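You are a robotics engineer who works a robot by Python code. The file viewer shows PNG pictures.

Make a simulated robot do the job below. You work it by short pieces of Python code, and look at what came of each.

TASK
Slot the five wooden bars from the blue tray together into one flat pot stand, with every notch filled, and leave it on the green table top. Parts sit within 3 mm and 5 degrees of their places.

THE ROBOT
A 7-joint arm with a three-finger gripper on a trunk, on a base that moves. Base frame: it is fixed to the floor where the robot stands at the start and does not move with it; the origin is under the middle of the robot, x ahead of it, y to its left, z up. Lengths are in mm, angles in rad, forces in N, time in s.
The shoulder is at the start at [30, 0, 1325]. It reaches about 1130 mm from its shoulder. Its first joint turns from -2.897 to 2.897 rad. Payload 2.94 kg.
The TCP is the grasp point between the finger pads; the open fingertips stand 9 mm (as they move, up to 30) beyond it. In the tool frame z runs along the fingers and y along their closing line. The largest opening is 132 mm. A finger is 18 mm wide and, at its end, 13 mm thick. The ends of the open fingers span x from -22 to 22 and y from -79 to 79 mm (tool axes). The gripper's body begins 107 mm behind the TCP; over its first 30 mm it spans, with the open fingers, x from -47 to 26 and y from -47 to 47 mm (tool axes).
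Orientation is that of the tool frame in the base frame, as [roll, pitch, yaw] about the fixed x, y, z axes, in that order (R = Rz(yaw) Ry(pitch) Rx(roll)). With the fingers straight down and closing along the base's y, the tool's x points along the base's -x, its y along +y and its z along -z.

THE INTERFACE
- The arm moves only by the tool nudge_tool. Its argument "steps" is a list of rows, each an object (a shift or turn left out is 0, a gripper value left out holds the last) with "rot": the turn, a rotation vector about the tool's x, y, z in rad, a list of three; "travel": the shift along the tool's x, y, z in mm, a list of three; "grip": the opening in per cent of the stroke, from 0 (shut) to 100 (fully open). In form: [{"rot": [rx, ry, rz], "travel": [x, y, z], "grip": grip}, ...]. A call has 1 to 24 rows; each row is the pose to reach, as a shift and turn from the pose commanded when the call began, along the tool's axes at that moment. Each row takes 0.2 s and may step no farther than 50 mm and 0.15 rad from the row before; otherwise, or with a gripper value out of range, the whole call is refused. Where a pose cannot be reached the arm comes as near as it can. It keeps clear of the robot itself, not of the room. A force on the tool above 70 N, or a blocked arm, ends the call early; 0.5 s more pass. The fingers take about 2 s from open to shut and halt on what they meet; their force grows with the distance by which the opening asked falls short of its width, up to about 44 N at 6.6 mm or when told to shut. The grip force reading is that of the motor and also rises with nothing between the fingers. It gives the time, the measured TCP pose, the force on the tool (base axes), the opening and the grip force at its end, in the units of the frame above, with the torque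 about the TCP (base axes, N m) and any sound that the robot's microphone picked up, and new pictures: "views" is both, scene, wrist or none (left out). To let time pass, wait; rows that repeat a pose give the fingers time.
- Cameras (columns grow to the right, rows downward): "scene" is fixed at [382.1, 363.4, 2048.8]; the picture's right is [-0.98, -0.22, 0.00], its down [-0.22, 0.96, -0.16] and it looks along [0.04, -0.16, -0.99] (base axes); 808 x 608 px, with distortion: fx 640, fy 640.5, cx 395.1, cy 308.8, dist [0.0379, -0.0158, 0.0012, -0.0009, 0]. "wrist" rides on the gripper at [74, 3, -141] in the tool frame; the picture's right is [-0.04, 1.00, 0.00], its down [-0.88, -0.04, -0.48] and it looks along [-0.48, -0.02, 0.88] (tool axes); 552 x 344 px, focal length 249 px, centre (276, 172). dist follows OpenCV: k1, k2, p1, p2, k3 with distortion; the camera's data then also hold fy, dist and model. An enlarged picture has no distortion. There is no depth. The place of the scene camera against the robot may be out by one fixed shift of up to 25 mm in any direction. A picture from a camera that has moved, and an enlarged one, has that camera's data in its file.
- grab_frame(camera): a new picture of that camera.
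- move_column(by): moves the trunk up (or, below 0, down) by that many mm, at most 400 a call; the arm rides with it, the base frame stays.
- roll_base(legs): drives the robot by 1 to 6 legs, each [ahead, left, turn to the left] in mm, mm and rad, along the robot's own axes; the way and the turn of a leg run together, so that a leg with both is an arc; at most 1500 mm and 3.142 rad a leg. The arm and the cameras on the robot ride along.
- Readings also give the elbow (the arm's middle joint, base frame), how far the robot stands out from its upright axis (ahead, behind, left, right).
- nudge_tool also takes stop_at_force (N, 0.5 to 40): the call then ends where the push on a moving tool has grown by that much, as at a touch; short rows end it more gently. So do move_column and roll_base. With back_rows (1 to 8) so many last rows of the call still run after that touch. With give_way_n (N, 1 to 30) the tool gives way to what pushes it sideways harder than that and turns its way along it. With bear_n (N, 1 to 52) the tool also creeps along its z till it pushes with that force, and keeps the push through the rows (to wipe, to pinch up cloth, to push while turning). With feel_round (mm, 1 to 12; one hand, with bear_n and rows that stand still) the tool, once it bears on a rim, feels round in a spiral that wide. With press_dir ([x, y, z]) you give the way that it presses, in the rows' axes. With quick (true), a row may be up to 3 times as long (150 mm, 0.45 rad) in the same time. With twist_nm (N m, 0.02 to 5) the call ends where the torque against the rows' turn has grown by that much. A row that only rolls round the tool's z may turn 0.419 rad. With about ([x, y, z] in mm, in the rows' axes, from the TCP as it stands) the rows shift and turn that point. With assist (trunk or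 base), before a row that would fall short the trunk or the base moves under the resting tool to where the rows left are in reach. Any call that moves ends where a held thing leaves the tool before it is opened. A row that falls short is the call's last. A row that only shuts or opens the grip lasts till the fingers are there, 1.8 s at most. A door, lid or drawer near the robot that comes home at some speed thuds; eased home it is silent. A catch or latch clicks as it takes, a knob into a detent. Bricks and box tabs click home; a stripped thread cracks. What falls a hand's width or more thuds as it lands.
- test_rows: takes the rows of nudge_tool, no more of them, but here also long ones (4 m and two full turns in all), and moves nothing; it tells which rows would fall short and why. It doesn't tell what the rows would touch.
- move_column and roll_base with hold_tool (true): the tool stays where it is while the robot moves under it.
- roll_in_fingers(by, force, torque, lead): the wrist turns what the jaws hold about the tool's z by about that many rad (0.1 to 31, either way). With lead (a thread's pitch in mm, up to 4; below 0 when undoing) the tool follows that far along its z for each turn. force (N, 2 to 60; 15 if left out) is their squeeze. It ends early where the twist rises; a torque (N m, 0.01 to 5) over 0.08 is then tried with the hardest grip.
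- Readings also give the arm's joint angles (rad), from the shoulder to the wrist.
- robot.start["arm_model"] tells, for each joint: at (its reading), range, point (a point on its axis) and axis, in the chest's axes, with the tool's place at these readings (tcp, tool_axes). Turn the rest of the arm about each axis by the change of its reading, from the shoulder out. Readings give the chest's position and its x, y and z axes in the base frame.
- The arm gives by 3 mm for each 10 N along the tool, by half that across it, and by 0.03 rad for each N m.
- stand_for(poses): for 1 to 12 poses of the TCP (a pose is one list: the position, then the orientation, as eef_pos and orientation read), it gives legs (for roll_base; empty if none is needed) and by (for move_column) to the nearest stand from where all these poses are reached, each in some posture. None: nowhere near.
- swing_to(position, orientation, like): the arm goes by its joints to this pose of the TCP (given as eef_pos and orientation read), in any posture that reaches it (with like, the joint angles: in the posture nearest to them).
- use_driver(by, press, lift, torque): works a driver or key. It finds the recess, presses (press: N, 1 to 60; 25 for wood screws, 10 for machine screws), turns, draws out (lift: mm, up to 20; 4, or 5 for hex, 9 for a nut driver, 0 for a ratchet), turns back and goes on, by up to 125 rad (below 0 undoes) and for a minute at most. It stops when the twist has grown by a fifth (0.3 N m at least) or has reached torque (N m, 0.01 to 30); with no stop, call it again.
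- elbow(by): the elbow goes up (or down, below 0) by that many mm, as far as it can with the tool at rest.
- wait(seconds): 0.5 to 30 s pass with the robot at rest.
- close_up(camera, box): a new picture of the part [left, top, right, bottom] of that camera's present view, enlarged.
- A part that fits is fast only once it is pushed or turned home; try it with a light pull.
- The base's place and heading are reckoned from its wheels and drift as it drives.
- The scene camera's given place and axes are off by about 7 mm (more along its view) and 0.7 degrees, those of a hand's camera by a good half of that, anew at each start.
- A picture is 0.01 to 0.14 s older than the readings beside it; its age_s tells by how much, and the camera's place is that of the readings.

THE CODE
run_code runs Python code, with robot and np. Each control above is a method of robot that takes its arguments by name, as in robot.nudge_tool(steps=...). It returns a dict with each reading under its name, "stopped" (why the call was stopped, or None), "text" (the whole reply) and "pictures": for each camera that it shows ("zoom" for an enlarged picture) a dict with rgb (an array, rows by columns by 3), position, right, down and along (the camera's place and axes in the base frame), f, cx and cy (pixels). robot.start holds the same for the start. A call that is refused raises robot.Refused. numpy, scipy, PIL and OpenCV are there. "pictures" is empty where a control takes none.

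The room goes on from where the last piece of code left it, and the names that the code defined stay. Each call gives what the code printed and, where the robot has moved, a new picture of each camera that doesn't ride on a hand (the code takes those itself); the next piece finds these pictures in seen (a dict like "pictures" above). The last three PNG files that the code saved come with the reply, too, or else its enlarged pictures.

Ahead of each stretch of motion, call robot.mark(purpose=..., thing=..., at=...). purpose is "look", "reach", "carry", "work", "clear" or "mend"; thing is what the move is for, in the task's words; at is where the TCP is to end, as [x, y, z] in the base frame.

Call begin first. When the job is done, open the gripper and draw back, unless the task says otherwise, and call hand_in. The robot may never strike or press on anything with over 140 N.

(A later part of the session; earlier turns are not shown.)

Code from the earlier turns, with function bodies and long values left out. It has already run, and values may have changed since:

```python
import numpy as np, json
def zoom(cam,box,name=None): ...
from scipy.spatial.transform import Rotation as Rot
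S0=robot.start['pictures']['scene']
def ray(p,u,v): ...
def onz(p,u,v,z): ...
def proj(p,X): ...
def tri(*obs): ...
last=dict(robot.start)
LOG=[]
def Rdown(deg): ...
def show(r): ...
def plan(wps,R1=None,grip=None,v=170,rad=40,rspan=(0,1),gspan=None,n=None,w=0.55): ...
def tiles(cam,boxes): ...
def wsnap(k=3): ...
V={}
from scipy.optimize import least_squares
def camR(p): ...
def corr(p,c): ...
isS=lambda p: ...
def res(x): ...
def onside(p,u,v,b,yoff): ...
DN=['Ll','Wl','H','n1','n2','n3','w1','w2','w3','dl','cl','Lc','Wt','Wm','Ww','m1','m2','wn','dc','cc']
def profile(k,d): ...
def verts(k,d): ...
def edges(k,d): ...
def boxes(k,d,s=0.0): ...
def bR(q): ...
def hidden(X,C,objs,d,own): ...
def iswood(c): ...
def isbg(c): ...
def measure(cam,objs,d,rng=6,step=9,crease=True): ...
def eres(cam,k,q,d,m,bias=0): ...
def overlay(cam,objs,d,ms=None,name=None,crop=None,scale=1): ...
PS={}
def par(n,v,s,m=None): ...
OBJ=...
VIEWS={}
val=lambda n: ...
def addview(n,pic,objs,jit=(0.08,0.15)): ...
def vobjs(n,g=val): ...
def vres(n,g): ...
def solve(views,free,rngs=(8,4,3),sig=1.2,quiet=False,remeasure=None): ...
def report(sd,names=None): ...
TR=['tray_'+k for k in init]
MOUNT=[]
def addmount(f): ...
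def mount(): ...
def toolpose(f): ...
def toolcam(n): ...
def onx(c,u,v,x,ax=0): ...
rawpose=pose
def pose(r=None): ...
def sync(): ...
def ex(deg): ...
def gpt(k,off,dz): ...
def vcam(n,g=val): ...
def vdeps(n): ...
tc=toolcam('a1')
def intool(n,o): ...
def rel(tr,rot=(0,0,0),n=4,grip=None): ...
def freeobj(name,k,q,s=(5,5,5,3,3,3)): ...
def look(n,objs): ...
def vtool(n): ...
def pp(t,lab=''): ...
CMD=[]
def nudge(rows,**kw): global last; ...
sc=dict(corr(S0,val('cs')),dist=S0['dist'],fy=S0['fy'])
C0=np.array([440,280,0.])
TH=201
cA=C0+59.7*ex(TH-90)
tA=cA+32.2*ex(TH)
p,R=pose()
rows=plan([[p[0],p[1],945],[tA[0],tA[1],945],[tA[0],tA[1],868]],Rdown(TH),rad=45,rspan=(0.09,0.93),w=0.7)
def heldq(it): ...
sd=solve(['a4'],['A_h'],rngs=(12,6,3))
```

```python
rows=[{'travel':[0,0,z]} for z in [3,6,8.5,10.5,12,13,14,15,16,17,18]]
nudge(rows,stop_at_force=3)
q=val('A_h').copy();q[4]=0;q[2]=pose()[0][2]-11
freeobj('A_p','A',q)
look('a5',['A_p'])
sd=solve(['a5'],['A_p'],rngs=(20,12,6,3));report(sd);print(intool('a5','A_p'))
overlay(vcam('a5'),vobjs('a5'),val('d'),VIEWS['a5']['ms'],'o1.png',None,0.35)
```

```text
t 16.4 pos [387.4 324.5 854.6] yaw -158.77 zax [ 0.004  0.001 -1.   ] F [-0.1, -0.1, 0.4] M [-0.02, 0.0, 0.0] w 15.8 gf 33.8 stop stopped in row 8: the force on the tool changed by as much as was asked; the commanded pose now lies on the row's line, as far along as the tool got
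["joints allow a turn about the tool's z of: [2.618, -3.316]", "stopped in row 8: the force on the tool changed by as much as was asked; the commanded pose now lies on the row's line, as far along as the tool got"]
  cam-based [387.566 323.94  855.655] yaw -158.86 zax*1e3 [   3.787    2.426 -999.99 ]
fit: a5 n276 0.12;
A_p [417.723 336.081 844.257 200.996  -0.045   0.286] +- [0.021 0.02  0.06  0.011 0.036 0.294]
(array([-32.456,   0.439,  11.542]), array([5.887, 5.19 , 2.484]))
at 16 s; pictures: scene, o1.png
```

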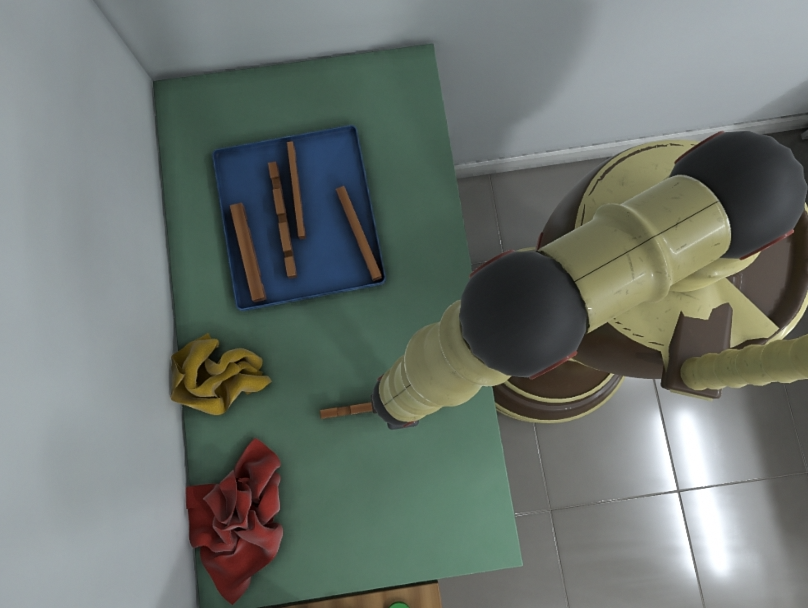

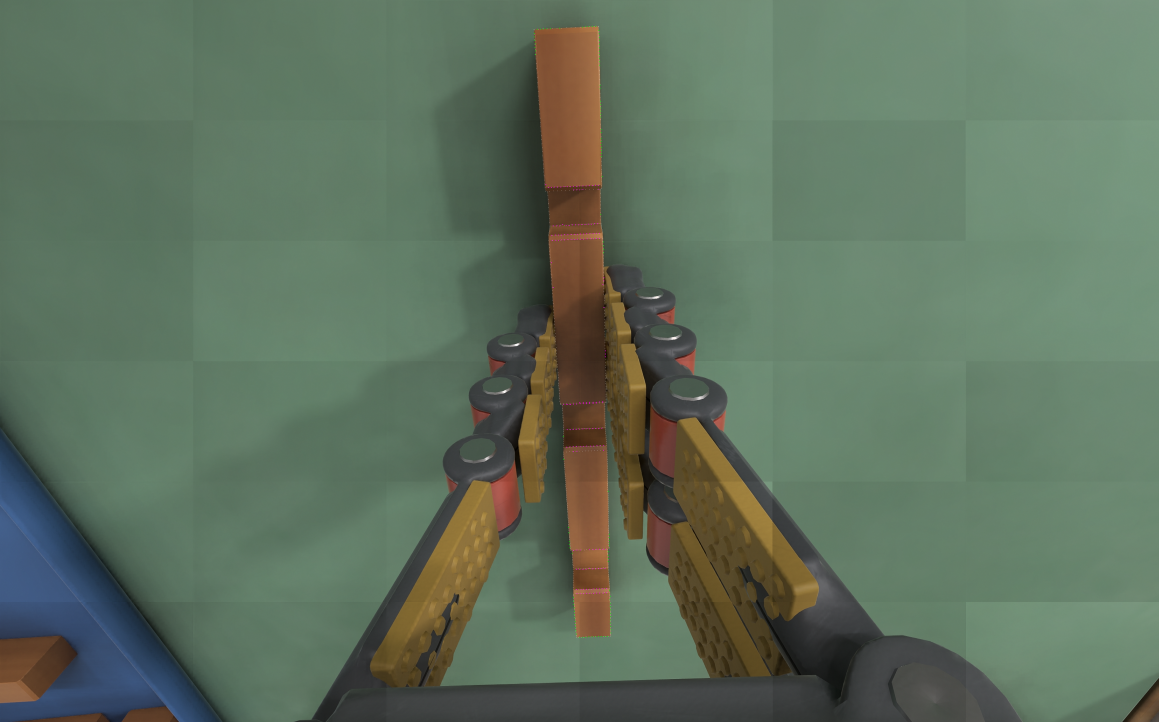

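```python
def slook(n,X,objs):
    u,v=proj(corr(S0,val('cs')),X)
    z=robot.close_up(camera='scene',box=[float(u-67),float(v-50.5),float(u+67),float(v+50.5)])['pictures']['zoom'];addview(n,z,objs);return z
slook('s_a5',[660,10,840],TR)
sd=solve(['s_a5'],['j_s_a5'],rngs=(6,))
print([(o,None if m is None else (len(m['w']),round(float(np.median(np.abs(eres(vcam('s_a5'),*vobjs('s_a5')[i],val('d'),m)))),2))) for i,(o,m) in enumerate(zip(TR,VIEWS['s_a5']['ms']))])
p,R=pose()
robot.mark(purpose='clear',thing='first long wooden bar',at=p.tolist())
nudge([{'grip':18}])
g=gpt('B',5,36)
robot.mark(purpose='reach',thing='second long wooden bar in the blue tray',at=gpt('B',5,9).tolist())
rows=plan([[p[0],p[1],935],[g[0],g[1],935],g],Rdown(val('tray_B')[2]),rad=38,rspan=(0.09,0.93),w=0.7)
nudge(rows);print(g,val('tray_B'))
par('ztab',[844.3],3)
def flatobj(name,k,q,z='ztab'):
    par(name,q,[10,10,5]);OBJ[name]=(k,lambda g:np.r_[g(name)[:2],g(z)[0],g(name)[2],0,0],[name,z])
flatobj('tab_A','A',val('A_p')[[0,1,3]])
look('b1',TR)
slook('s_b1',np.r_[val('tab_A')[:2],840],['tab_A'])
solve(['b1'],['j_b1'],rngs=(20,10,4))
sd=solve(['s_b1'],['tab_A'],rngs=(20,10,4));report(sd)
pp(vtool('b1'));print(intool('b1','tray_B'))
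overlay(vcam('b1'),vobjs('b1'),val('d'),VIEWS['b1']['ms'],'o1.png',None,0.35)
overlay(vcam('s_b1'),vobjs('s_b1'),val('d'),VIEWS['s_b1']['ms'],'o2.png')
```

```text
fit: s_a5 n453 0.14;
[('tray_B', (204, 0.25)), ('tray_thin', (79, 0.14)), ('tray_mid', (91, 0.45)), ('tray_wide', (79, 0.16))]
t 17.1 pos [387.3 324.  855.5] yaw -158.88 zax [-0.003  0.003 -1.   ] F [-0.4, -0.4, -0.1] M [0.0, 0.0, 0.01] w 23.1 gf 0.2 stop None
['mean force: [0.04, 0.17, 0.27]', "joints allow a turn about the tool's z of: [2.618, -3.316]"]
  cam-based [387.721 324.604 855.596] yaw -158.92 zax*1e3 [  -4.531    0.927 -999.989]
t 22.4 pos [693.1  23.7 885.3] yaw 113.39 zax [ 0.001 -0.001 -1.   ] F [-1.4, 0.5, -0.3] M [0.02, -0.02, 0.04] w 23.1 gf 0.1 stop None
["joints allow a turn about the tool's z of: [1.745, -4.189]"]
  cam-based [693.446  23.051 885.014] yaw 113.52 zax*1e3 [   0.202    1.449 -999.999]
[694.967  23.485 883.64 ] [696.971  18.904 113.621]
fit: b1 n960 0.23;
fit: s_b1 n192 0.13;
tab_A [419.878 332.128 200.992] +- [0.091 0.046 0.028]
 [693.042  23.468 884.849] yaw 113.48 tilt [1.656 1.175]
(array([-5.767,  1.711, 37.21 ]), array([ 1.987, -0.416, -2.382]))
at 22 s; pictures: scene, o1.png, o2.png
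```

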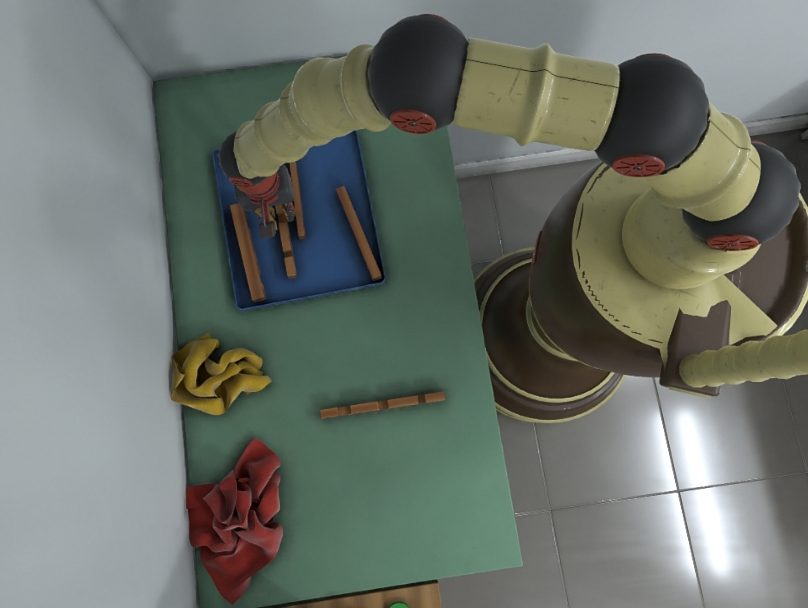

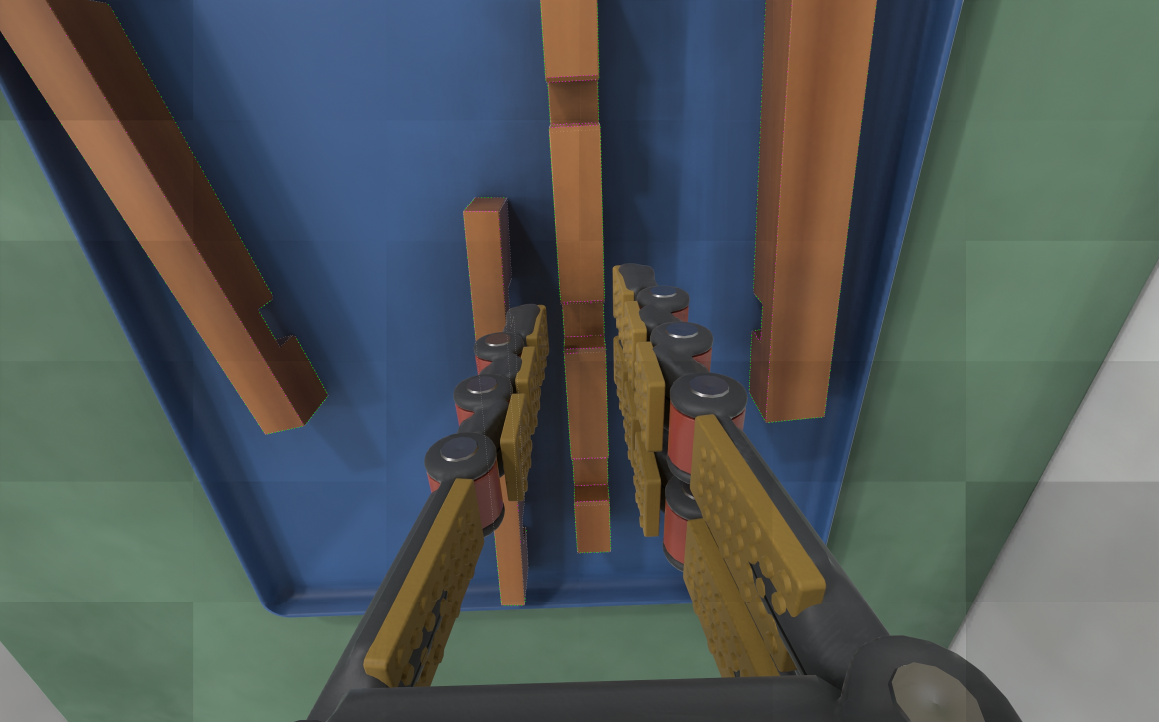

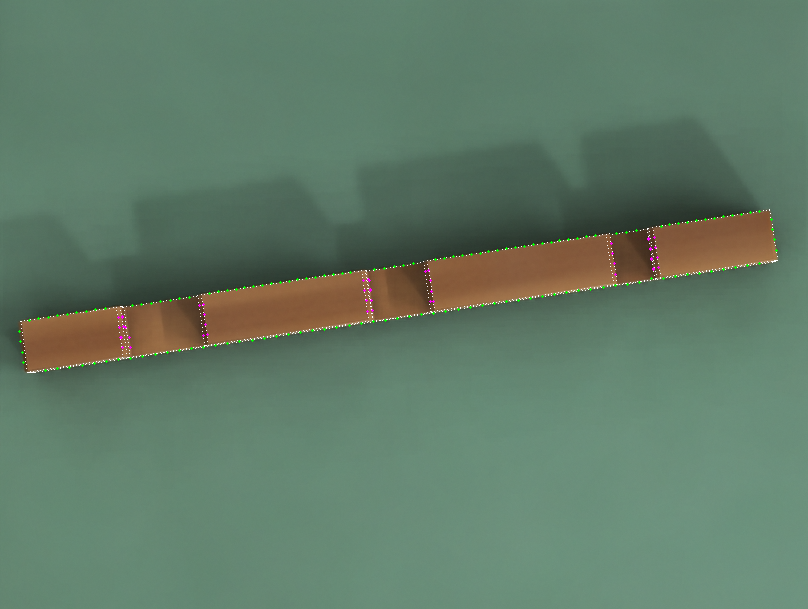

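```python
VIEWS['a5']['objs']=['tab_A']
for n in ['A_h','A_p']: PS.pop(n)
VIEWS.pop('a4')
rows=rel([-1.0,0.9,28.7],[0,0,-0.002],5)
rows.append(dict(rows[-1],grip=0))
rows.append(dict(rows[-1]))
nudge(rows)
freeobj('B_g','B',OBJ['tray_B'][1](val));TR.remove('tray_B')
look('b2',TR+['B_g'])
solve(['b2'],['j_b2','B_g'],rngs=(20,10,4))
for n in VIEWS:
    if not isS(VIEWS[n]['pic']): PS['j_'+n][2]=np.array([.7]*3+[2.5]*3)
solve(['a5'],['j_a5'],rngs=(40,20,8),remeasure=[])
sd=solve(list(VIEWS),list(PS),rngs=(4,3));report(sd);report(sd,[n for n in sd if n.startswith('j_') and PS[n][2][0]>0.1])
pp(vtool('b1'));pp(vtool('b2'));print(intool('b2','B_g'))
overlay(vcam('b2'),vobjs('b2'),val('d'),VIEWS['b2']['ms'],'o1.png',None,0.35)
```

```text
t 24.9 pos [695.   22.5 856.2] yaw 113.39 zax [-0.    -0.001 -1.   ] F [0.1, -0.2, 0.8] M [0.0, -0.03, -0.03] w 15.7 gf 44.0 stop None
['mean force: [-0.14, 0.33, -0.19]', "joints allow a turn about the tool's z of: [1.745, -4.189]"]
  cam-based [694.856  21.711 855.087] yaw 113.49 zax*1e3 [    0.914    -0.285 -1000.   ]
fit: b2 n995 0.22;
fit: a5 n276 0.14;
fit: Z1 n453 0.09; Z2 n433 0.13; Z3 n528 0.10; a1 n1023 0.08; start n163 0.16; a2 n1341 0.16; a3 n1447 0.17; a5 n273 0.11; s_a5 n440 0.10; b1 n959 0.17; s_b1 n188 0.09; b2 n1005 0.19;
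Ll 238.59(0.45) Wl 15.92(0.03) H 23.67(0.05) n1 74.38(0.14) n2 -0.58(0.05) n3 -75.59(0.15) w1 12.51(0.03) w2 18.56(0.05) w3 24.55(0.07) dl 12.02(0.05) cl 1.23(0.02) Lc 199.33(0.38) Wt 11.91(0.04) Wm 17.80(0.04) Ww 23.78(0.05) m1 60.04(0.14) m2 -59.87(0.12) wn 16.72(0.08) dc 12.10(0.04) cc 1.04(0.11)
cs [ -5.331 -15.833 -19.044   4.648   0.279   0.468] +- [1.747 1.936 5.818 1.453 1.266 2.087]
cw [-1.84  -2.603 -1.112  0.949  4.025  2.349] +- [0.656 0.986 1.537 1.067 1.344 1.953]
ztray [847.321] +- [1.716]
bias [0.224 0.341] +- [0.047 0.068]
tray_A [636.276 -42.723 104.062] +- [0.681 0.617 0.121]
tray_B [695.789  19.606 113.598] +- [0.722 0.727 0.121]
tray_thin [683.64  -46.708 110.597] +- [0.739 0.681 0.121]
tray_mid [540.316  13.527 124.871] +- [0.572 0.536 0.121]
tray_wide [746.075  99.447 117.708] +- [0.782 0.864 0.122]
ff [-4.943  2.576] +- [4.233 1.174]
A_g [638.22  -42.151 847.509 104.19   -0.015   0.06 ] +- [0.683 0.62  1.716 0.121 0.042 0.118]
ztab [843.898] +- [1.738]
tab_A [417.353 334.383 200.965] +- [0.856 0.834 0.123]
B_g [695.574  19.428 847.403 113.395  -0.101  -0.095] +- [0.722 0.728 1.716 0.121 0.049 0.104]
j_a1 [ 0.387  0.373  0.689 -0.734  0.546  1.338] +- [0.353 0.361 0.359 1.104 1.081 0.985]
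j_start [ 0.013 -0.111 -0.202  0.652  0.894 -0.84 ] +- [0.673 0.659 0.63  1.684 1.7   1.308]
j_a2 [-0.008  0.476 -0.574 -1.189 -0.593  1.234] +- [0.328 0.326 0.308 1.004 1.035 0.971]
j_a3 [-0.669 -0.055  0.402  1.223 -0.451 -2.2  ] +- [0.327 0.33  0.322 1.004 1.031 0.97 ]
j_a4 [0. 0. 0. 0. 0. 0.] +- [0.6 0.6 0.6 1.5 1.5 1.5]
j_a5 [-0.332  0.049  0.258 -0.017  0.257  0.132] +- [0.669 0.663 0.652 1.146 2.031 1.451]
j_b1 [-0.016 -0.617  0.095 -0.806  0.756  1.149] +- [0.32  0.317 0.31  1.004 1.036 0.976]
j_b2 [ 0.482 -0.32  -0.756  1.108 -0.403 -0.226] +- [0.325 0.32  0.323 1.006 1.059 0.977]
 [693.422  23.545 884.84 ] yaw 113.47 tilt [1.489 1.024]
 [694.959  22.605 855.514] yaw 113.49 tilt [0.086 0.584]
(array([-3.163, -0.705,  8.11 ]), array([-1.351,  1.26 ,  1.683]))
at 25 s; pictures: scene, o1.png
```

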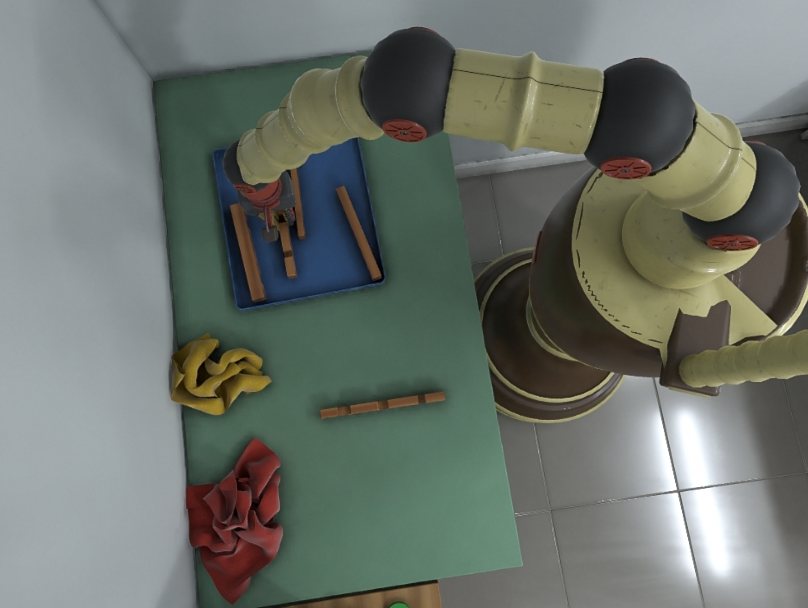

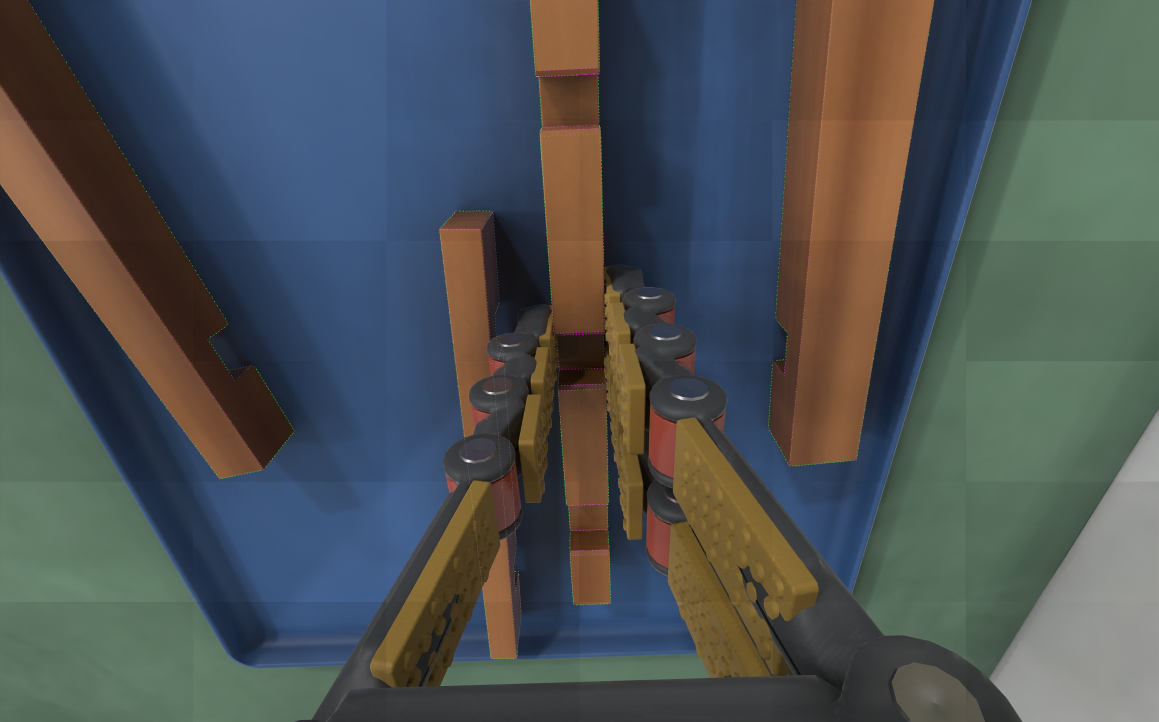

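```python
KS=['A','B','thin','mid','wide']
DN=DN+['e%d_%s'%(e,k) for k in KS for e in (0,1)]
PS['d']=[np.r_[PS['d'][0],np.zeros(10)],np.r_[PS['d'][1],np.zeros(10)],np.r_[PS['d'][2],np.ones(10)*1.0]]
profile0=profile
def profile(k,d):
    P,W=profile0(k,d);i=20+2*KS.index(k);x=P[:,0].copy()
    P[x==x.min(),0]+=d[i];P[x==x.max(),0]+=d[i+1];return P,W
boxes0=boxes
def boxes(k,d,s=0.0):
    B=boxes0(k,d,s);i=20+2*KS.index(k);lo=min(b[0][0] for b in B);hi=max(b[1][0] for b in B)
    for b in B:
        if b[0][0]<lo+2: b[0][0]=lo+d[i]
        if b[1][0]>hi-2: b[1][0]=hi+d[i+1]
    return B
par('ff',np.r_[val('ff'),0,0,0],[5,5,6,6,2],np.zeros(5))
def vcam(n,g=val):
    p=VIEWS[n]['pic'];c=corr(p,g('cs' if isS(p) else 'cw')+g('j_'+n));ff=g('ff')
    if not isS(p): c['cx']+=ff[2]*p['f']/1493;c['cy']+=ff[3]*p['f']/1493
    c['f']=c['f']*(1+1e-3*ff[0 if isS(p) else 1]);return c
PS.pop('j_a4')
sd=solve(list(VIEWS),list(PS),rngs=(6,4,3));report(sd,['d','ff','cw','cs','tab_A','ztab','ztray'])
print(intool('b2','B_g'))
```

```text
fit: Z1 n450 0.09; Z2 n429 0.10; Z3 n530 0.10; a1 n1061 0.10; start n164 0.15; a2 n1336 0.13; a3 n1446 0.15; a5 n272 0.13; s_a5 n443 0.11; b1 n973 0.14; s_b1 n192 0.11; b2 n1003 0.18;
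Ll 238.72(1.09) Wl 15.94(0.04) H 23.73(0.07) n1 74.50(0.50) n2 -0.52(0.48) n3 -75.61(0.50) w1 12.53(0.04) w2 18.58(0.05) w3 24.59(0.08) dl 12.10(0.05) cl 1.23(0.02) Lc 199.62(0.90) Wt 11.93(0.04) Wm 17.73(0.04) Ww 23.86(0.05) m1 59.98(0.44) m2 -59.97(0.43) wn 16.76(0.08) dc 12.12(0.04) cc 1.04(0.11) e0_A -0.03(0.69) e1_A 0.07(0.69) e0_B 0.06(0.69) e1_B 0.10(0.69) e0_thin -0.05(0.60) e1_thin -0.12(0.60) e0_mid -0.00(0.58) e1_mid 0.31(0.61) e0_wide -0.02(0.58) e1_wide -0.10(0.59)
ff [-3.971  0.303  6.55   1.516  0.   ] +- [4.275 1.873 0.922 2.783 2.   ]
cw [-0.832 -2.008 -0.702  1.253  5.003  2.435] +- [0.682 0.993 1.542 1.475 1.363 1.959]
cs [ -7.499 -16.337 -23.173   4.043   1.839   1.546] +- [1.793 2.052 5.886 1.54  1.297 2.098]
tab_A [417.662 335.104 200.89 ] +- [0.96  0.876 0.124]
ztab [843.941] +- [1.739]
ztray [847.203] +- [1.728]
(array([-3.718, -0.29 ,  8.226]), array([1.584, 0.809, 3.335]))
at 25 s; pictures: none, as the robot has not moved
```

```python
def tool_for(q,it):
    B=bR(q);R=B@np.diag([1,-1,-1])@Rot.from_rotvec(it[1]*1e-3).as_matrix().T
    return q[:3]-R@it[0],R
dd=lambda n:val('d')[DN.index(n)]
def Btarget(dz=0):
    a=val('tab_A');return np.r_[np.r_[a[:2],val('ztab')[0]+dz]+(dd('m1')-dd('m2'))*ex(a[2]+90),a[2],0,0]
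itB=intool('b2','B_g')
t,Rt=tool_for(Btarget(8),itB);pp((t,Rt))
p,R=pose()
robot.mark(purpose='carry',thing='second long wooden bar',at=(t-[0,0,8]).tolist())
rows=plan([[p[0],p[1],935],[t[0],t[1],935],t],Rt,rad=42,rspan=(0.1,0.92),w=0.7)
nudge(rows)
freeobj('B_h','B',heldq(itB))
look('b3',TR+['tab_A','B_h'])
sd=solve(['b3'],['j_b3','B_h'],rngs=(25,12,6,3));report(sd,['j_b3','B_h']);print(Btarget(),intool('b3','B_h'));pp(vtool('b3'))
overlay(vcam('b3'),vobjs('b3'),val('d'),VIEWS['b3']['ms'],'o1.png',None,0.45)
```

```text
[456.855 221.962 860.164] yaw 201.08 tilt [0.188 1.769]
t 29.3 pos [457.8 220.8 860.4] yaw -158.94 zax [ 0.001 -0.001 -1.   ] F [-0.3, -0.4, -1.4] M [-0.03, 0.01, 0.02] w 15.7 gf 43.6 stop None
["joints allow a turn about the tool's z of: [2.793, -2.967]"]
  cam-based [457.377 221.405 859.341] yaw -158.94 zax*1e3 [  -1.059   -1.419 -999.998]
fit: b3 n1258 0.24;
j_b3 [-1.793 -0.099 -0.393 -1.751  2.108  1.618] +- [0.062 0.058 0.031 0.235 0.173 0.093]
B_h [461.321 221.199 851.342 200.817  -0.011   0.08 ] +- [0.029 0.039 0.086 0.012 0.048 0.14 ]
[460.431 223.043 843.941 200.89    0.      0.   ] (array([-3.693, -0.167,  8.435]), array([3.001, 0.558, 3.75 ]))
 [457.816 220.015 859.776] yaw 201.03 tilt [-0.236  1.626]
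at 29 s; pictures: scene, o1.png
```

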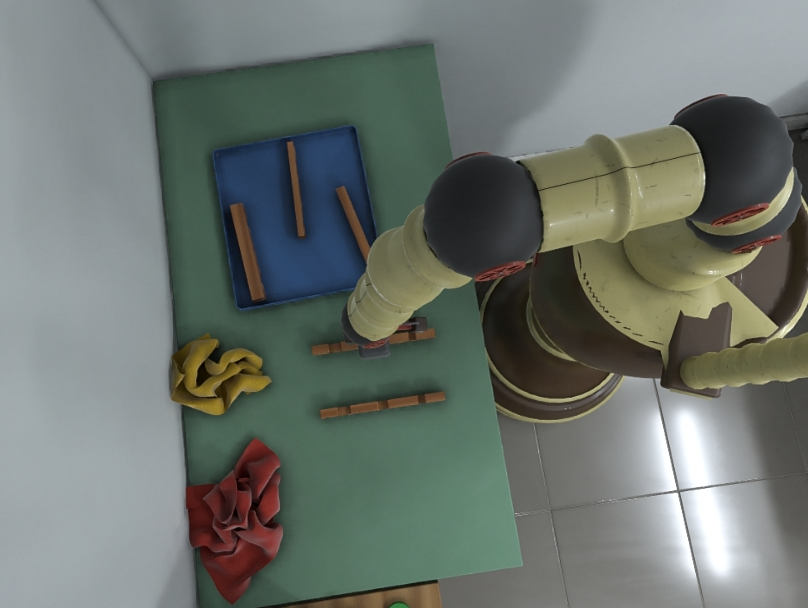

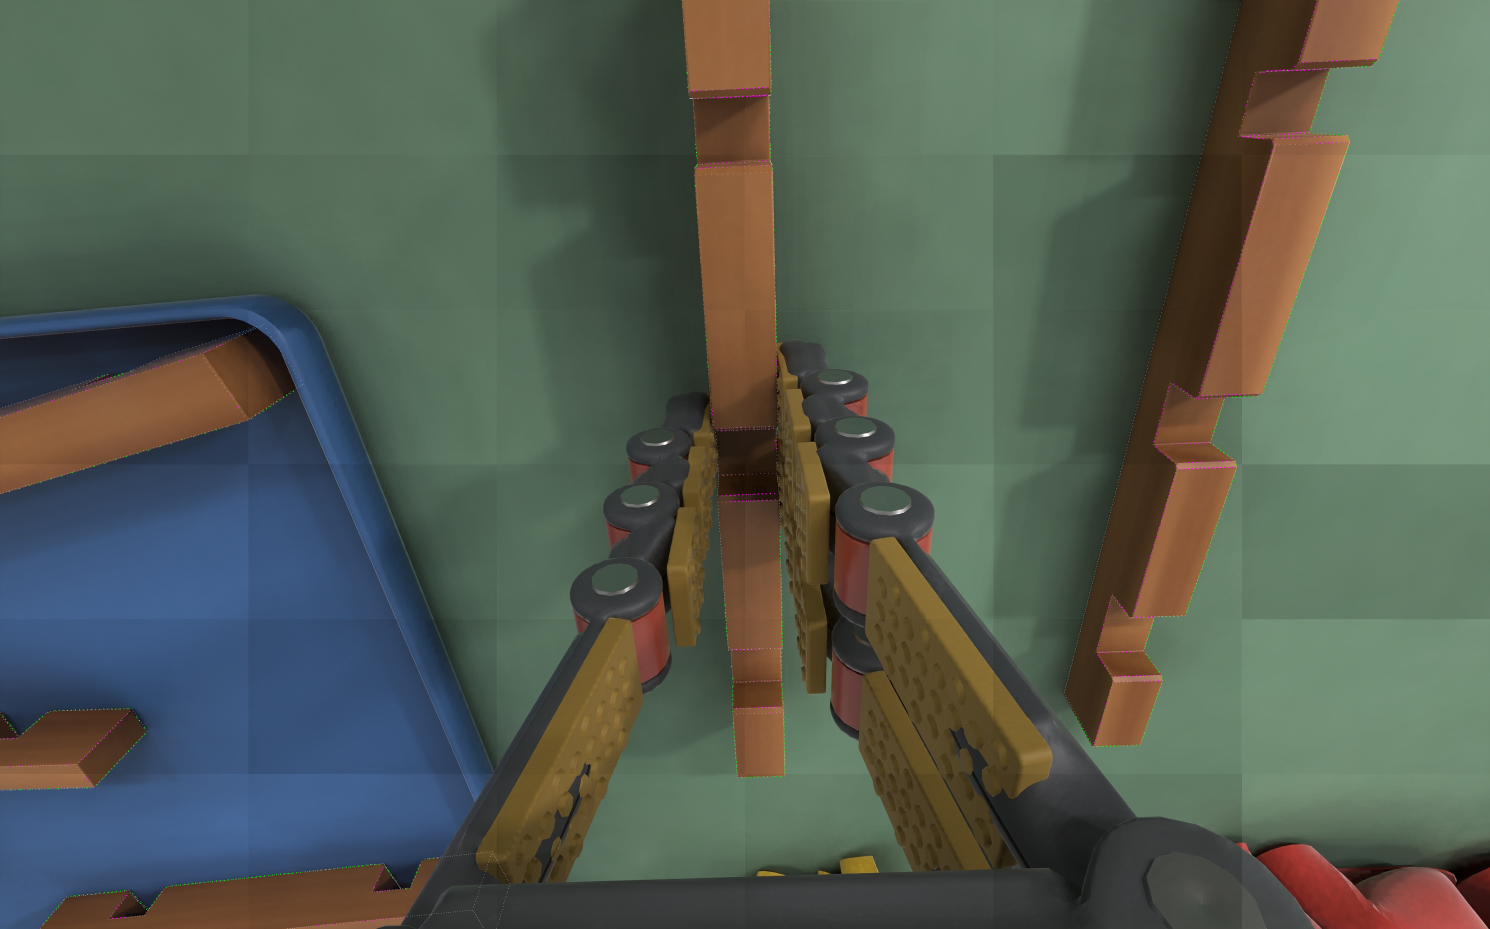

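```python
def scene2(n,objs):
    a=val('tab_A');c=np.r_[a[:2],844]+60*ex(a[2]+90)
    slook(n,c,objs)
def relq(q,t):
    e=q[:3]-t[:3];return 'along %.2f  across(tool y) %.2f  up %.2f  yaw %.3f deg pitch %.3f roll %.3f'%(e@ex(t[3]),e@ex(t[3]-90),e[2],q[3]-t[3],q[4],q[5])
scene2('s_b3',['tab_A','B_h'])
solve(['s_b3'],['j_s_b3'],rngs=(10,))
sd=solve(list(VIEWS),list(PS),rngs=(8,4,3),remeasure=['b3','s_b3']);report(sd,['d','ff','cw','cs','tab_A','ztab','ztray','B_h','j_b3'])
print(relq(val('B_h'),Btarget()))
overlay(vcam('s_b3'),vobjs('s_b3'),val('d'),VIEWS['s_b3']['ms'],'o2.png')
```

```text
fit: s_b3 n174 0.15;
fit: Z1 n450 0.09; Z2 n429 0.10; Z3 n530 0.10; a1 n1061 0.09; start n164 0.15; a2 n1336 0.13; a3 n1446 0.16; a5 n272 0.14; s_a5 n443 0.11; b1 n973 0.14; s_b1 n192 0.16; b2 n1003 0.18; b3 n1262 0.23; s_b3 n263 0.19;
Ll 238.73(1.08) Wl 15.93(0.03) H 23.69(0.06) n1 74.55(0.50) n2 -0.46(0.48) n3 -75.57(0.50) w1 12.52(0.03) w2 18.59(0.05) w3 24.63(0.07) dl 12.10(0.04) cl 1.23(0.02) Lc 199.57(0.89) Wt 11.91(0.03) Wm 17.77(0.04) Ww 23.85(0.05) m1 60.01(0.42) m2 -59.88(0.42) wn 16.76(0.07) dc 12.10(0.04) cc 1.10(0.09) e0_A -0.03(0.68) e1_A 0.09(0.68) e0_B 0.10(0.68) e1_B 0.11(0.68) e0_thin -0.15(0.58) e1_thin -0.15(0.58) e0_mid 0.05(0.57) e1_mid 0.26(0.58) e0_wide 0.02(0.57) e1_wide -0.04(0.58)
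ff [-4.559  0.314  4.972  1.862  0.   ] +- [4.084 1.64  0.767 2.068 2.   ]
cw [-1.623 -2.537 -1.101  0.647  5.438  2.872] +- [0.539 0.896 1.454 1.239 1.237 1.898]
cs [ -4.696 -15.018 -21.643   4.705   0.054   1.726] +- [1.632 1.483 5.61  1.096 1.198 2.058]
tab_A [416.991 335.255 200.89 ] +- [0.875 0.742 0.12 ]
ztab [843.593] +- [1.602]
ztray [847.418] +- [1.606]
B_h [460.759 221.331 851.316 200.885  -0.088   0.157] +- [0.708 0.591 1.6   0.12  0.055 0.138]
j_b3 [-0.701  0.086 -0.202 -0.426  0.61  -0.136] +- [0.456 0.405 0.326 0.854 0.918 0.836]
along -0.27  across(tool y) -2.15  up 7.72  yaw -0.005 deg pitch -0.088 roll 0.157
at 29 s; pictures: o2.png
```

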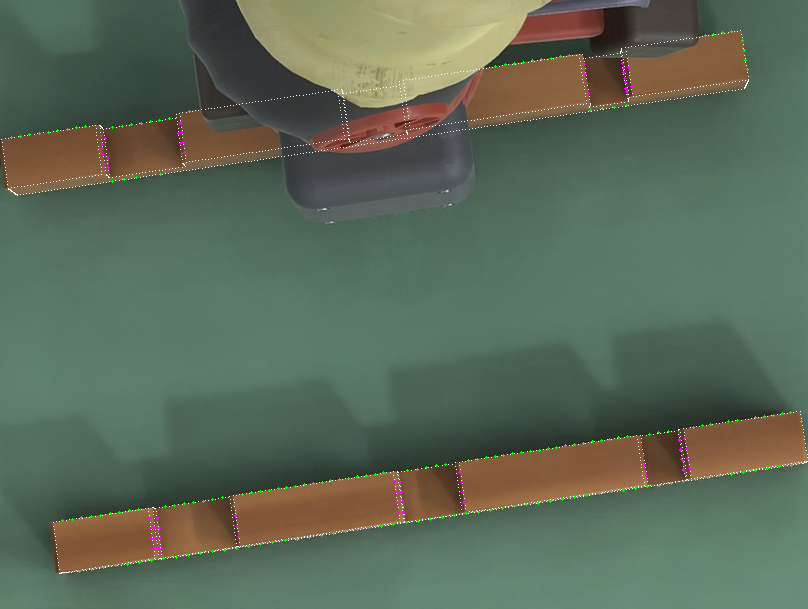

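```python
nudge(rel([0.27,2.0,6.4],n=4))
def check(n,prev,k,objs,scene=True,dz=0):
    name=k+'_'+n
    q=val(prev).copy();q[2]-=dz;freeobj(name,k,q);PS[name][0][:]=heldq(IT[k]);PS[name][1][:]=PS[name][0]
    look(n,TR+objs+[name])
    solve([n],['j_'+n,name],rngs=(25,12,6),quiet=True)
    vs=[n];fr=['j_'+n,name]
    if scene: scene2('s_'+n,objs+[name]);vs.append('s_'+n);fr.append('j_s_'+n)
    sd=solve(vs,fr,rngs=(6,4,3));IT[k]=intool(n,name);print('in tool',IT[k]);pp(vtool(n),'tool')
    return name
IT={'B':intool('b3','B_h')}
nm=check('b4','B_h','B',['tab_A']);print(relq(val(nm),Btarget()))
```

```text
t 30.3 pos [456.6 223.4 853.8] yaw -158.94 zax [ 0.001 -0.001 -1.   ] F [0.2, -0.6, -0.1] M [-0.01, 0.0, 0.02] w 15.7 gf 44.5 stop None
["joints allow a turn about the tool's z of: [2.793, -2.967]"]
  cam-based [456.636 222.762 853.092] yaw -158.92 zax*1e3 [   0.206   -1.679 -999.999]
fit: b4 n1128 0.24; s_b4 n252 0.20;
in tool (array([-4.068, -0.9  , 10.195]), array([ 0.347, -9.331,  1.826]))
tool [455.851 224.383 853.804] yaw 201.08 tilt [-1.084 -1.195]
along -0.83  across(tool y) 1.56  up 0.01  yaw 0.089 deg pitch 0.452 roll 0.061
at 30 s; pictures: scene, 394_zoom.png, 395_zoom.png, 396_zoom.png
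```

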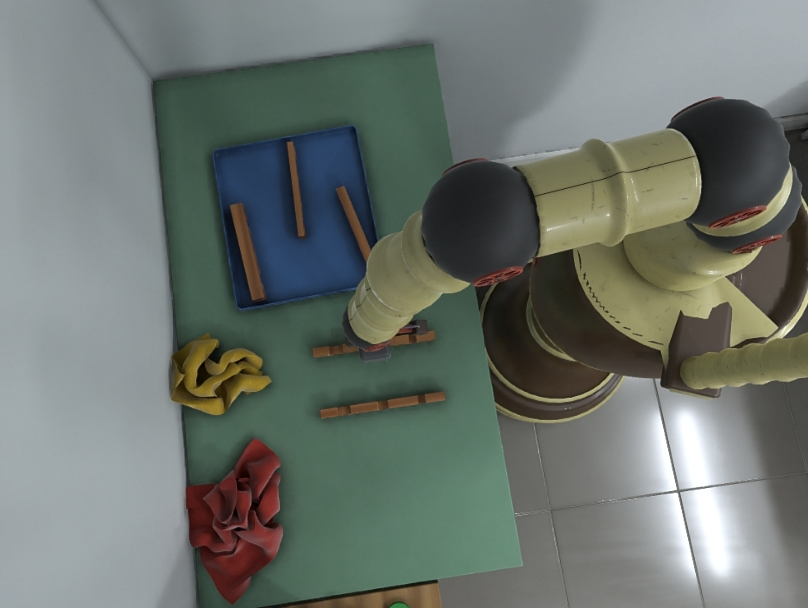

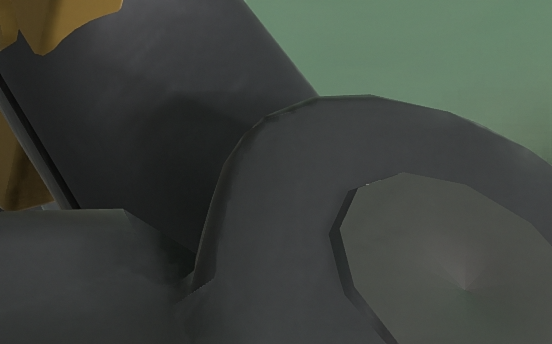

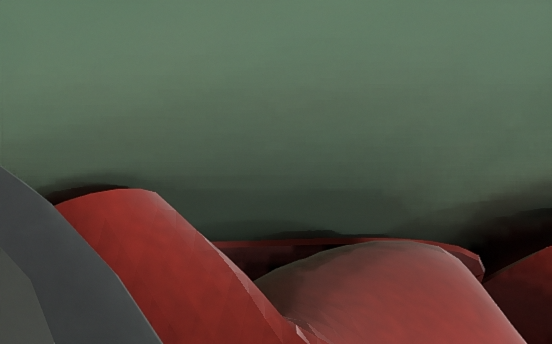

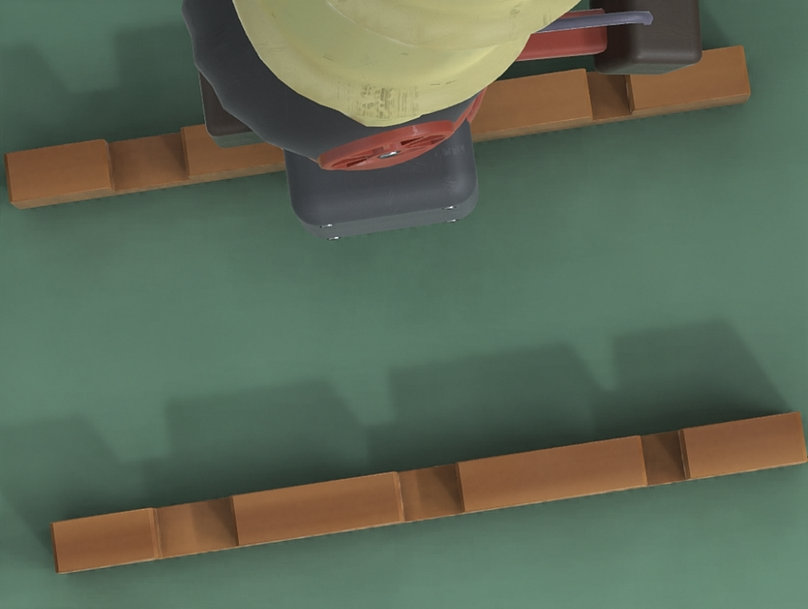

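```python
sd=solve(['b4'],['j_b4',nm],rngs=(12,8,4,3));print('wrist only',relq(val(nm),Btarget()),intool('b4',nm))
PS[nm][0][2]+=1.7;PS[nm][0][4]=0;PS[nm][0][:2]+=0.4*ex(201)[:2]
sd=solve(['b4'],['j_b4',nm],rngs=(12,8,4,3));print('wrist only',relq(val(nm),Btarget()),intool('b4',nm))
sd=solve(['b4','s_b4'],['j_b4','j_s_b4',nm],rngs=(8,4,3));print('both',relq(val(nm),Btarget()),intool('b4',nm),val('j_s_b4'))
print(intool('b3','B_h'),intool('b2','B_g'))
def delta(a,b): return {'travel':a[1].T@(np.array(b[0])-a[0]),'rot':Rot.from_matrix(a[1].T@b[1]).as_rotvec()}
M_=MOUNT[:];del MOUNT[2:];pa1=toolpose(V['a1']);MOUNT[:]=M_
chain=[delta(rawpose(robot.start),([617,5,1000],Rdown(104))),delta(pa1,([629.924,-11.97,895.971],Rdown(104.106))),{'travel':[0.3,-0.8,38],'rot':[0,0,-0.005]}]
CMD[1]={'travel':[0,0,13.3]}
names={0:'a1',1:'a2',2:'a3',4:'a5',6:'b1',7:'b2',8:'b3',9:'b4'}
def run(x):
    p,R=rawpose(robot.start);p=p+x[:3];R=Rot.from_rotvec(x[3:6]*1e-3).as_matrix()@R;out=[]
    for i,c in enumerate(chain+CMD):
        p=p+R@np.array(c.get('travel',[0,0,0]),float);R=R@Rot.from_rotvec(c.get('rot',[0,0,0])).as_matrix()
        m=vtool(names[i]) if i in names else rawpose(LOG[i])
        out.append(np.r_[m[0]-p,Rot.from_matrix(m[1]@R.T).as_rotvec()*1e3])
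    return np.array(out)
s=least_squares(lambda x:(run(x)*[1,1,1,.4,.4,.4]).ravel(),np.zeros(6));print(s.x);print(run(s.x))
for r in LOG: print(r['joint angles'],r['chest position'],r['chest axes'][2],r['robot x, y, heading'],r['trunk travel left (down, up)'])
overlay(vcam('b4'),vobjs('b4'),val('d'),VIEWS['b4']['ms'],'o1.png',None,0.45)
```

```text
fit: b4 n1058 0.24;
wrist only along -0.95  across(tool y) 1.63  up 0.72  yaw 0.083 deg pitch 0.004 roll -0.356 (array([-4.181, -0.933,  9.385]), array([-7.047, -0.983,  1.645]))
fit: b4 n1060 0.24;
wrist only along -0.96  across(tool y) 1.63  up 0.70  yaw 0.083 deg pitch 0.008 roll -0.355 (array([-4.189, -0.931,  9.4  ]), array([-7.034, -1.06 ,  1.659]))
fit: b4 n1129 0.22; s_b4 n256 0.16;
both along 0.13  across(tool y) 1.77  up 1.76  yaw 0.014 deg pitch -0.075 roll 0.238 (array([-3.104, -0.77 ,  8.364]), array([3.36 , 0.311, 2.916])) [ 0.     0.    -0.    -0.037  0.023 -0.   ]
(array([-3.105, -0.738,  8.347]), array([2.245, 0.531, 3.372])) (array([-3.108, -0.784,  8.256]), array([0.024, 0.916, 2.994]))
[-2.3    0.825  3.276 -2.904 -1.795 -0.819]
[[-1.008  0.012 -0.725  0.     0.533  4.01 ]
 [-1.239 -0.709 -0.329  1.139  2.581 -2.639]
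 [ 0.647  0.39  -0.166 -0.791  0.26   1.96 ]
 [-0.257 -2.016  0.145 -2.236 -3.079 -3.08 ]
 [ 0.181  0.357  0.088  3.517 -6.441  2.847]
 [ 0.276 -0.225  0.145  1.896  0.642  2.913]
 [-0.168  1.099  1.061  1.196  1.082 -0.269]
 [ 0.002  0.763  0.424  0.646  2.468 -2.003]
 [ 1.191 -0.721 -0.546 -2.673  2.055 -2.143]
 [ 0.376  1.05  -0.097 -2.951  1.935 -2.269]]
[-0.007, 0.496, 0.536, 1.543, -0.002, 0.559, 1.332] [7.7, 1.6, 1322.9] [0.0053, 0.0009, 1.0] [-0.6, -0.5, -0.0] [-388.0, 152.0]
[0.023, 0.707, 0.569, 1.401, 0.0, 0.459, 1.307] [9.3, 0.8, 1323.2] [0.0061, 0.0007, 1.0] [-0.6, -0.5, -0.0] [-388.0, 152.0]
[0.019, 0.78, 0.579, 1.353, -0.003, 0.421, 1.304] [9.1, 0.9, 1323.2] [0.006, 0.0008, 1.0] [-0.6, -0.5, -0.0] [-388.0, 152.0]
[-0.733, 0.56, 0.738, 1.625, 0.0, 0.213, 0.37] [4.9, 4.9, 1323.2] [0.0038, 0.0039, 1.0] [-0.6, -0.5, -0.0] [-388.0, 152.0]
[-0.737, 0.586, 0.745, 1.606, -0.003, 0.194, 0.37] [5.0, 5.0, 1323.2] [0.0039, 0.004, 1.0] [-0.6, -0.5, -0.0] [-388.0, 152.0]
[-0.735, 0.59, 0.742, 1.602, 0.012, 0.204, 0.356] [5.0, 5.1, 1323.2] [0.0039, 0.004, 1.0] [-0.6, -0.5, -0.0] [-388.0, 152.0]
[-0.033, 0.845, 0.51, 1.204, 0.002, 0.574, 1.192] [8.1, 0.6, 1324.0] [0.0062, 0.0012, 1.0] [-0.6, -0.5, -0.0] [-388.0, 152.0]
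[-0.033, 0.904, 0.51, 1.166, 0.002, 0.555, 1.192] [8.4, 0.6, 1324.0] [0.0065, 0.0012, 1.0] [-0.6, -0.5, -0.0] [-388.0, 152.0]
[-0.475, 0.569, 0.761, 1.599, -0.003, 0.209, 0.108] [5.5, 4.0, 1323.8] [0.0046, 0.003, 1.0] [-0.6, -0.5, -0.0] [-388.0, 152.0]
[-0.483, 0.581, 0.763, 1.588, -0.005, 0.204, 0.119] [5.5, 4.1, 1323.8] [0.0046, 0.0031, 1.0] [-0.6, -0.5, -0.0] [-388.0, 152.0]
at 30 s; pictures: o1.png
```

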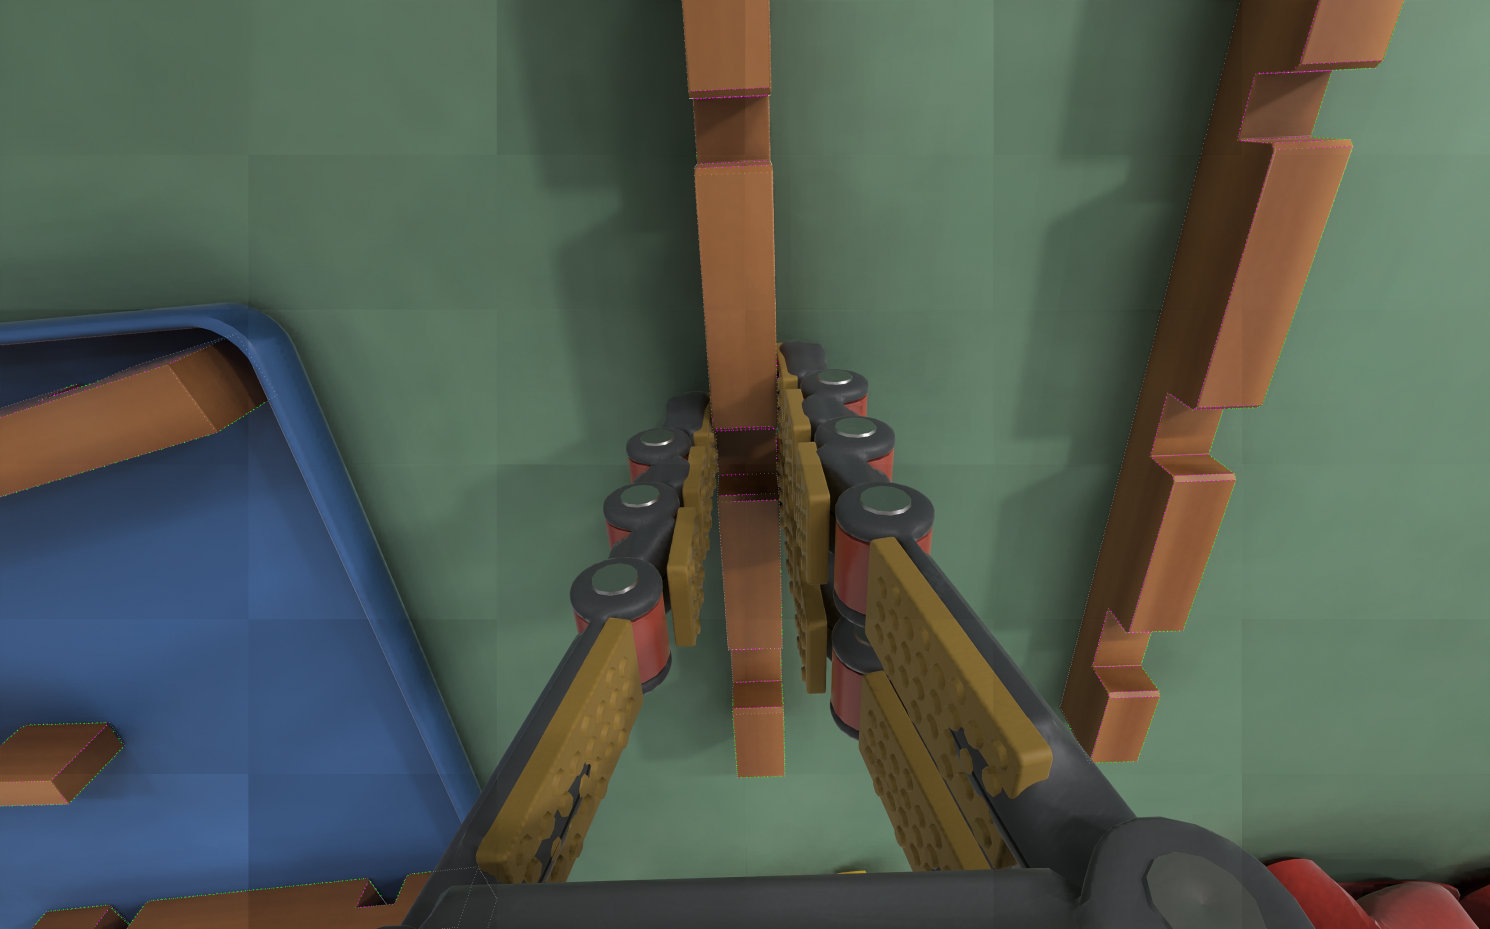

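```python
def cR(c): return np.stack([c[k] for k in ['right','down','along']],1)
def incam(n,o):
    c=vcam(n);q=OBJ[o][1](val);return cR(c).T@(q[:3]-c['position']),cR(c).T@bR(q)
def fromcam(n,ic):
    c=vcam(n);e=Rot.from_matrix(cR(c)@ic[1]).as_euler('xyz',degrees=True);return np.r_[c['position']+cR(c)@ic[0],e[2]%360,e[1],e[0]]
HELD=['b4',nm]
def check(n,k,objs,scene=True,tray=True):
    name=k+'_'+n;ic=incam(*HELD)
    look(n,(TR if tray else [])+objs)
    solve([n],['j_'+n],rngs=(25,14,8,4),quiet=True)
    freeobj(name,k,fromcam(n,ic));VIEWS[n]['objs'].append(name);VIEWS[n]['ms']=None
    solve([n],[name],rngs=(8,),quiet=True)
    vs=[n];fr=['j_'+n,name]
    if scene: scene2('s_'+n,objs+[name]);vs.append('s_'+n);fr.append('j_s_'+n)
    sd=solve(vs,fr,rngs=(6,4,3));print('in tool',intool(n,name));pp(vtool(n),'tool');HELD[:]=[n,name]
    overlay(vcam(n),vobjs(n),val('d'),VIEWS[n]['ms'],'o1.png',None,0.3)
    return name
nudge([{'travel':[-0.1*k/5,-0.9*k/5,0.9*k/5]} for k in range(1,6)])
nm=check('b5','B',['tab_A']);print(relq(val(nm),Btarget()));print(last['joint angles'])
```

```text
t 31.4 pos [457.4 222.3 853.2] yaw -158.94 zax [ 0.001 -0.001 -1.   ] F [-0.4, -0.1, -1.3] M [0.0, 0.0, 0.0] w 15.7 gf 43.9 stop None
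["joints allow a turn about the tool's z of: [2.793, -2.967]"]
  cam-based [457.729 222.922 853.527] yaw -158.94 zax*1e3 [  -0.319   -1.383 -999.999]
fit: b5 n1105 0.25; s_b5 n259 0.20;
in tool (array([-4.082, -0.858, 10.103]), array([-0.109, -8.932,  1.923]))
tool [456.419 222.578 853.054] yaw 201.08 tilt [-0.947 -0.71 ]
along -0.73  across(tool y) -0.28  up -0.65  yaw 0.080 deg pitch 0.447 roll 0.012
[-0.478, 0.583, 0.764, 1.588, -0.002, 0.202, 0.112]
at 31 s; pictures: scene, o1.png
```

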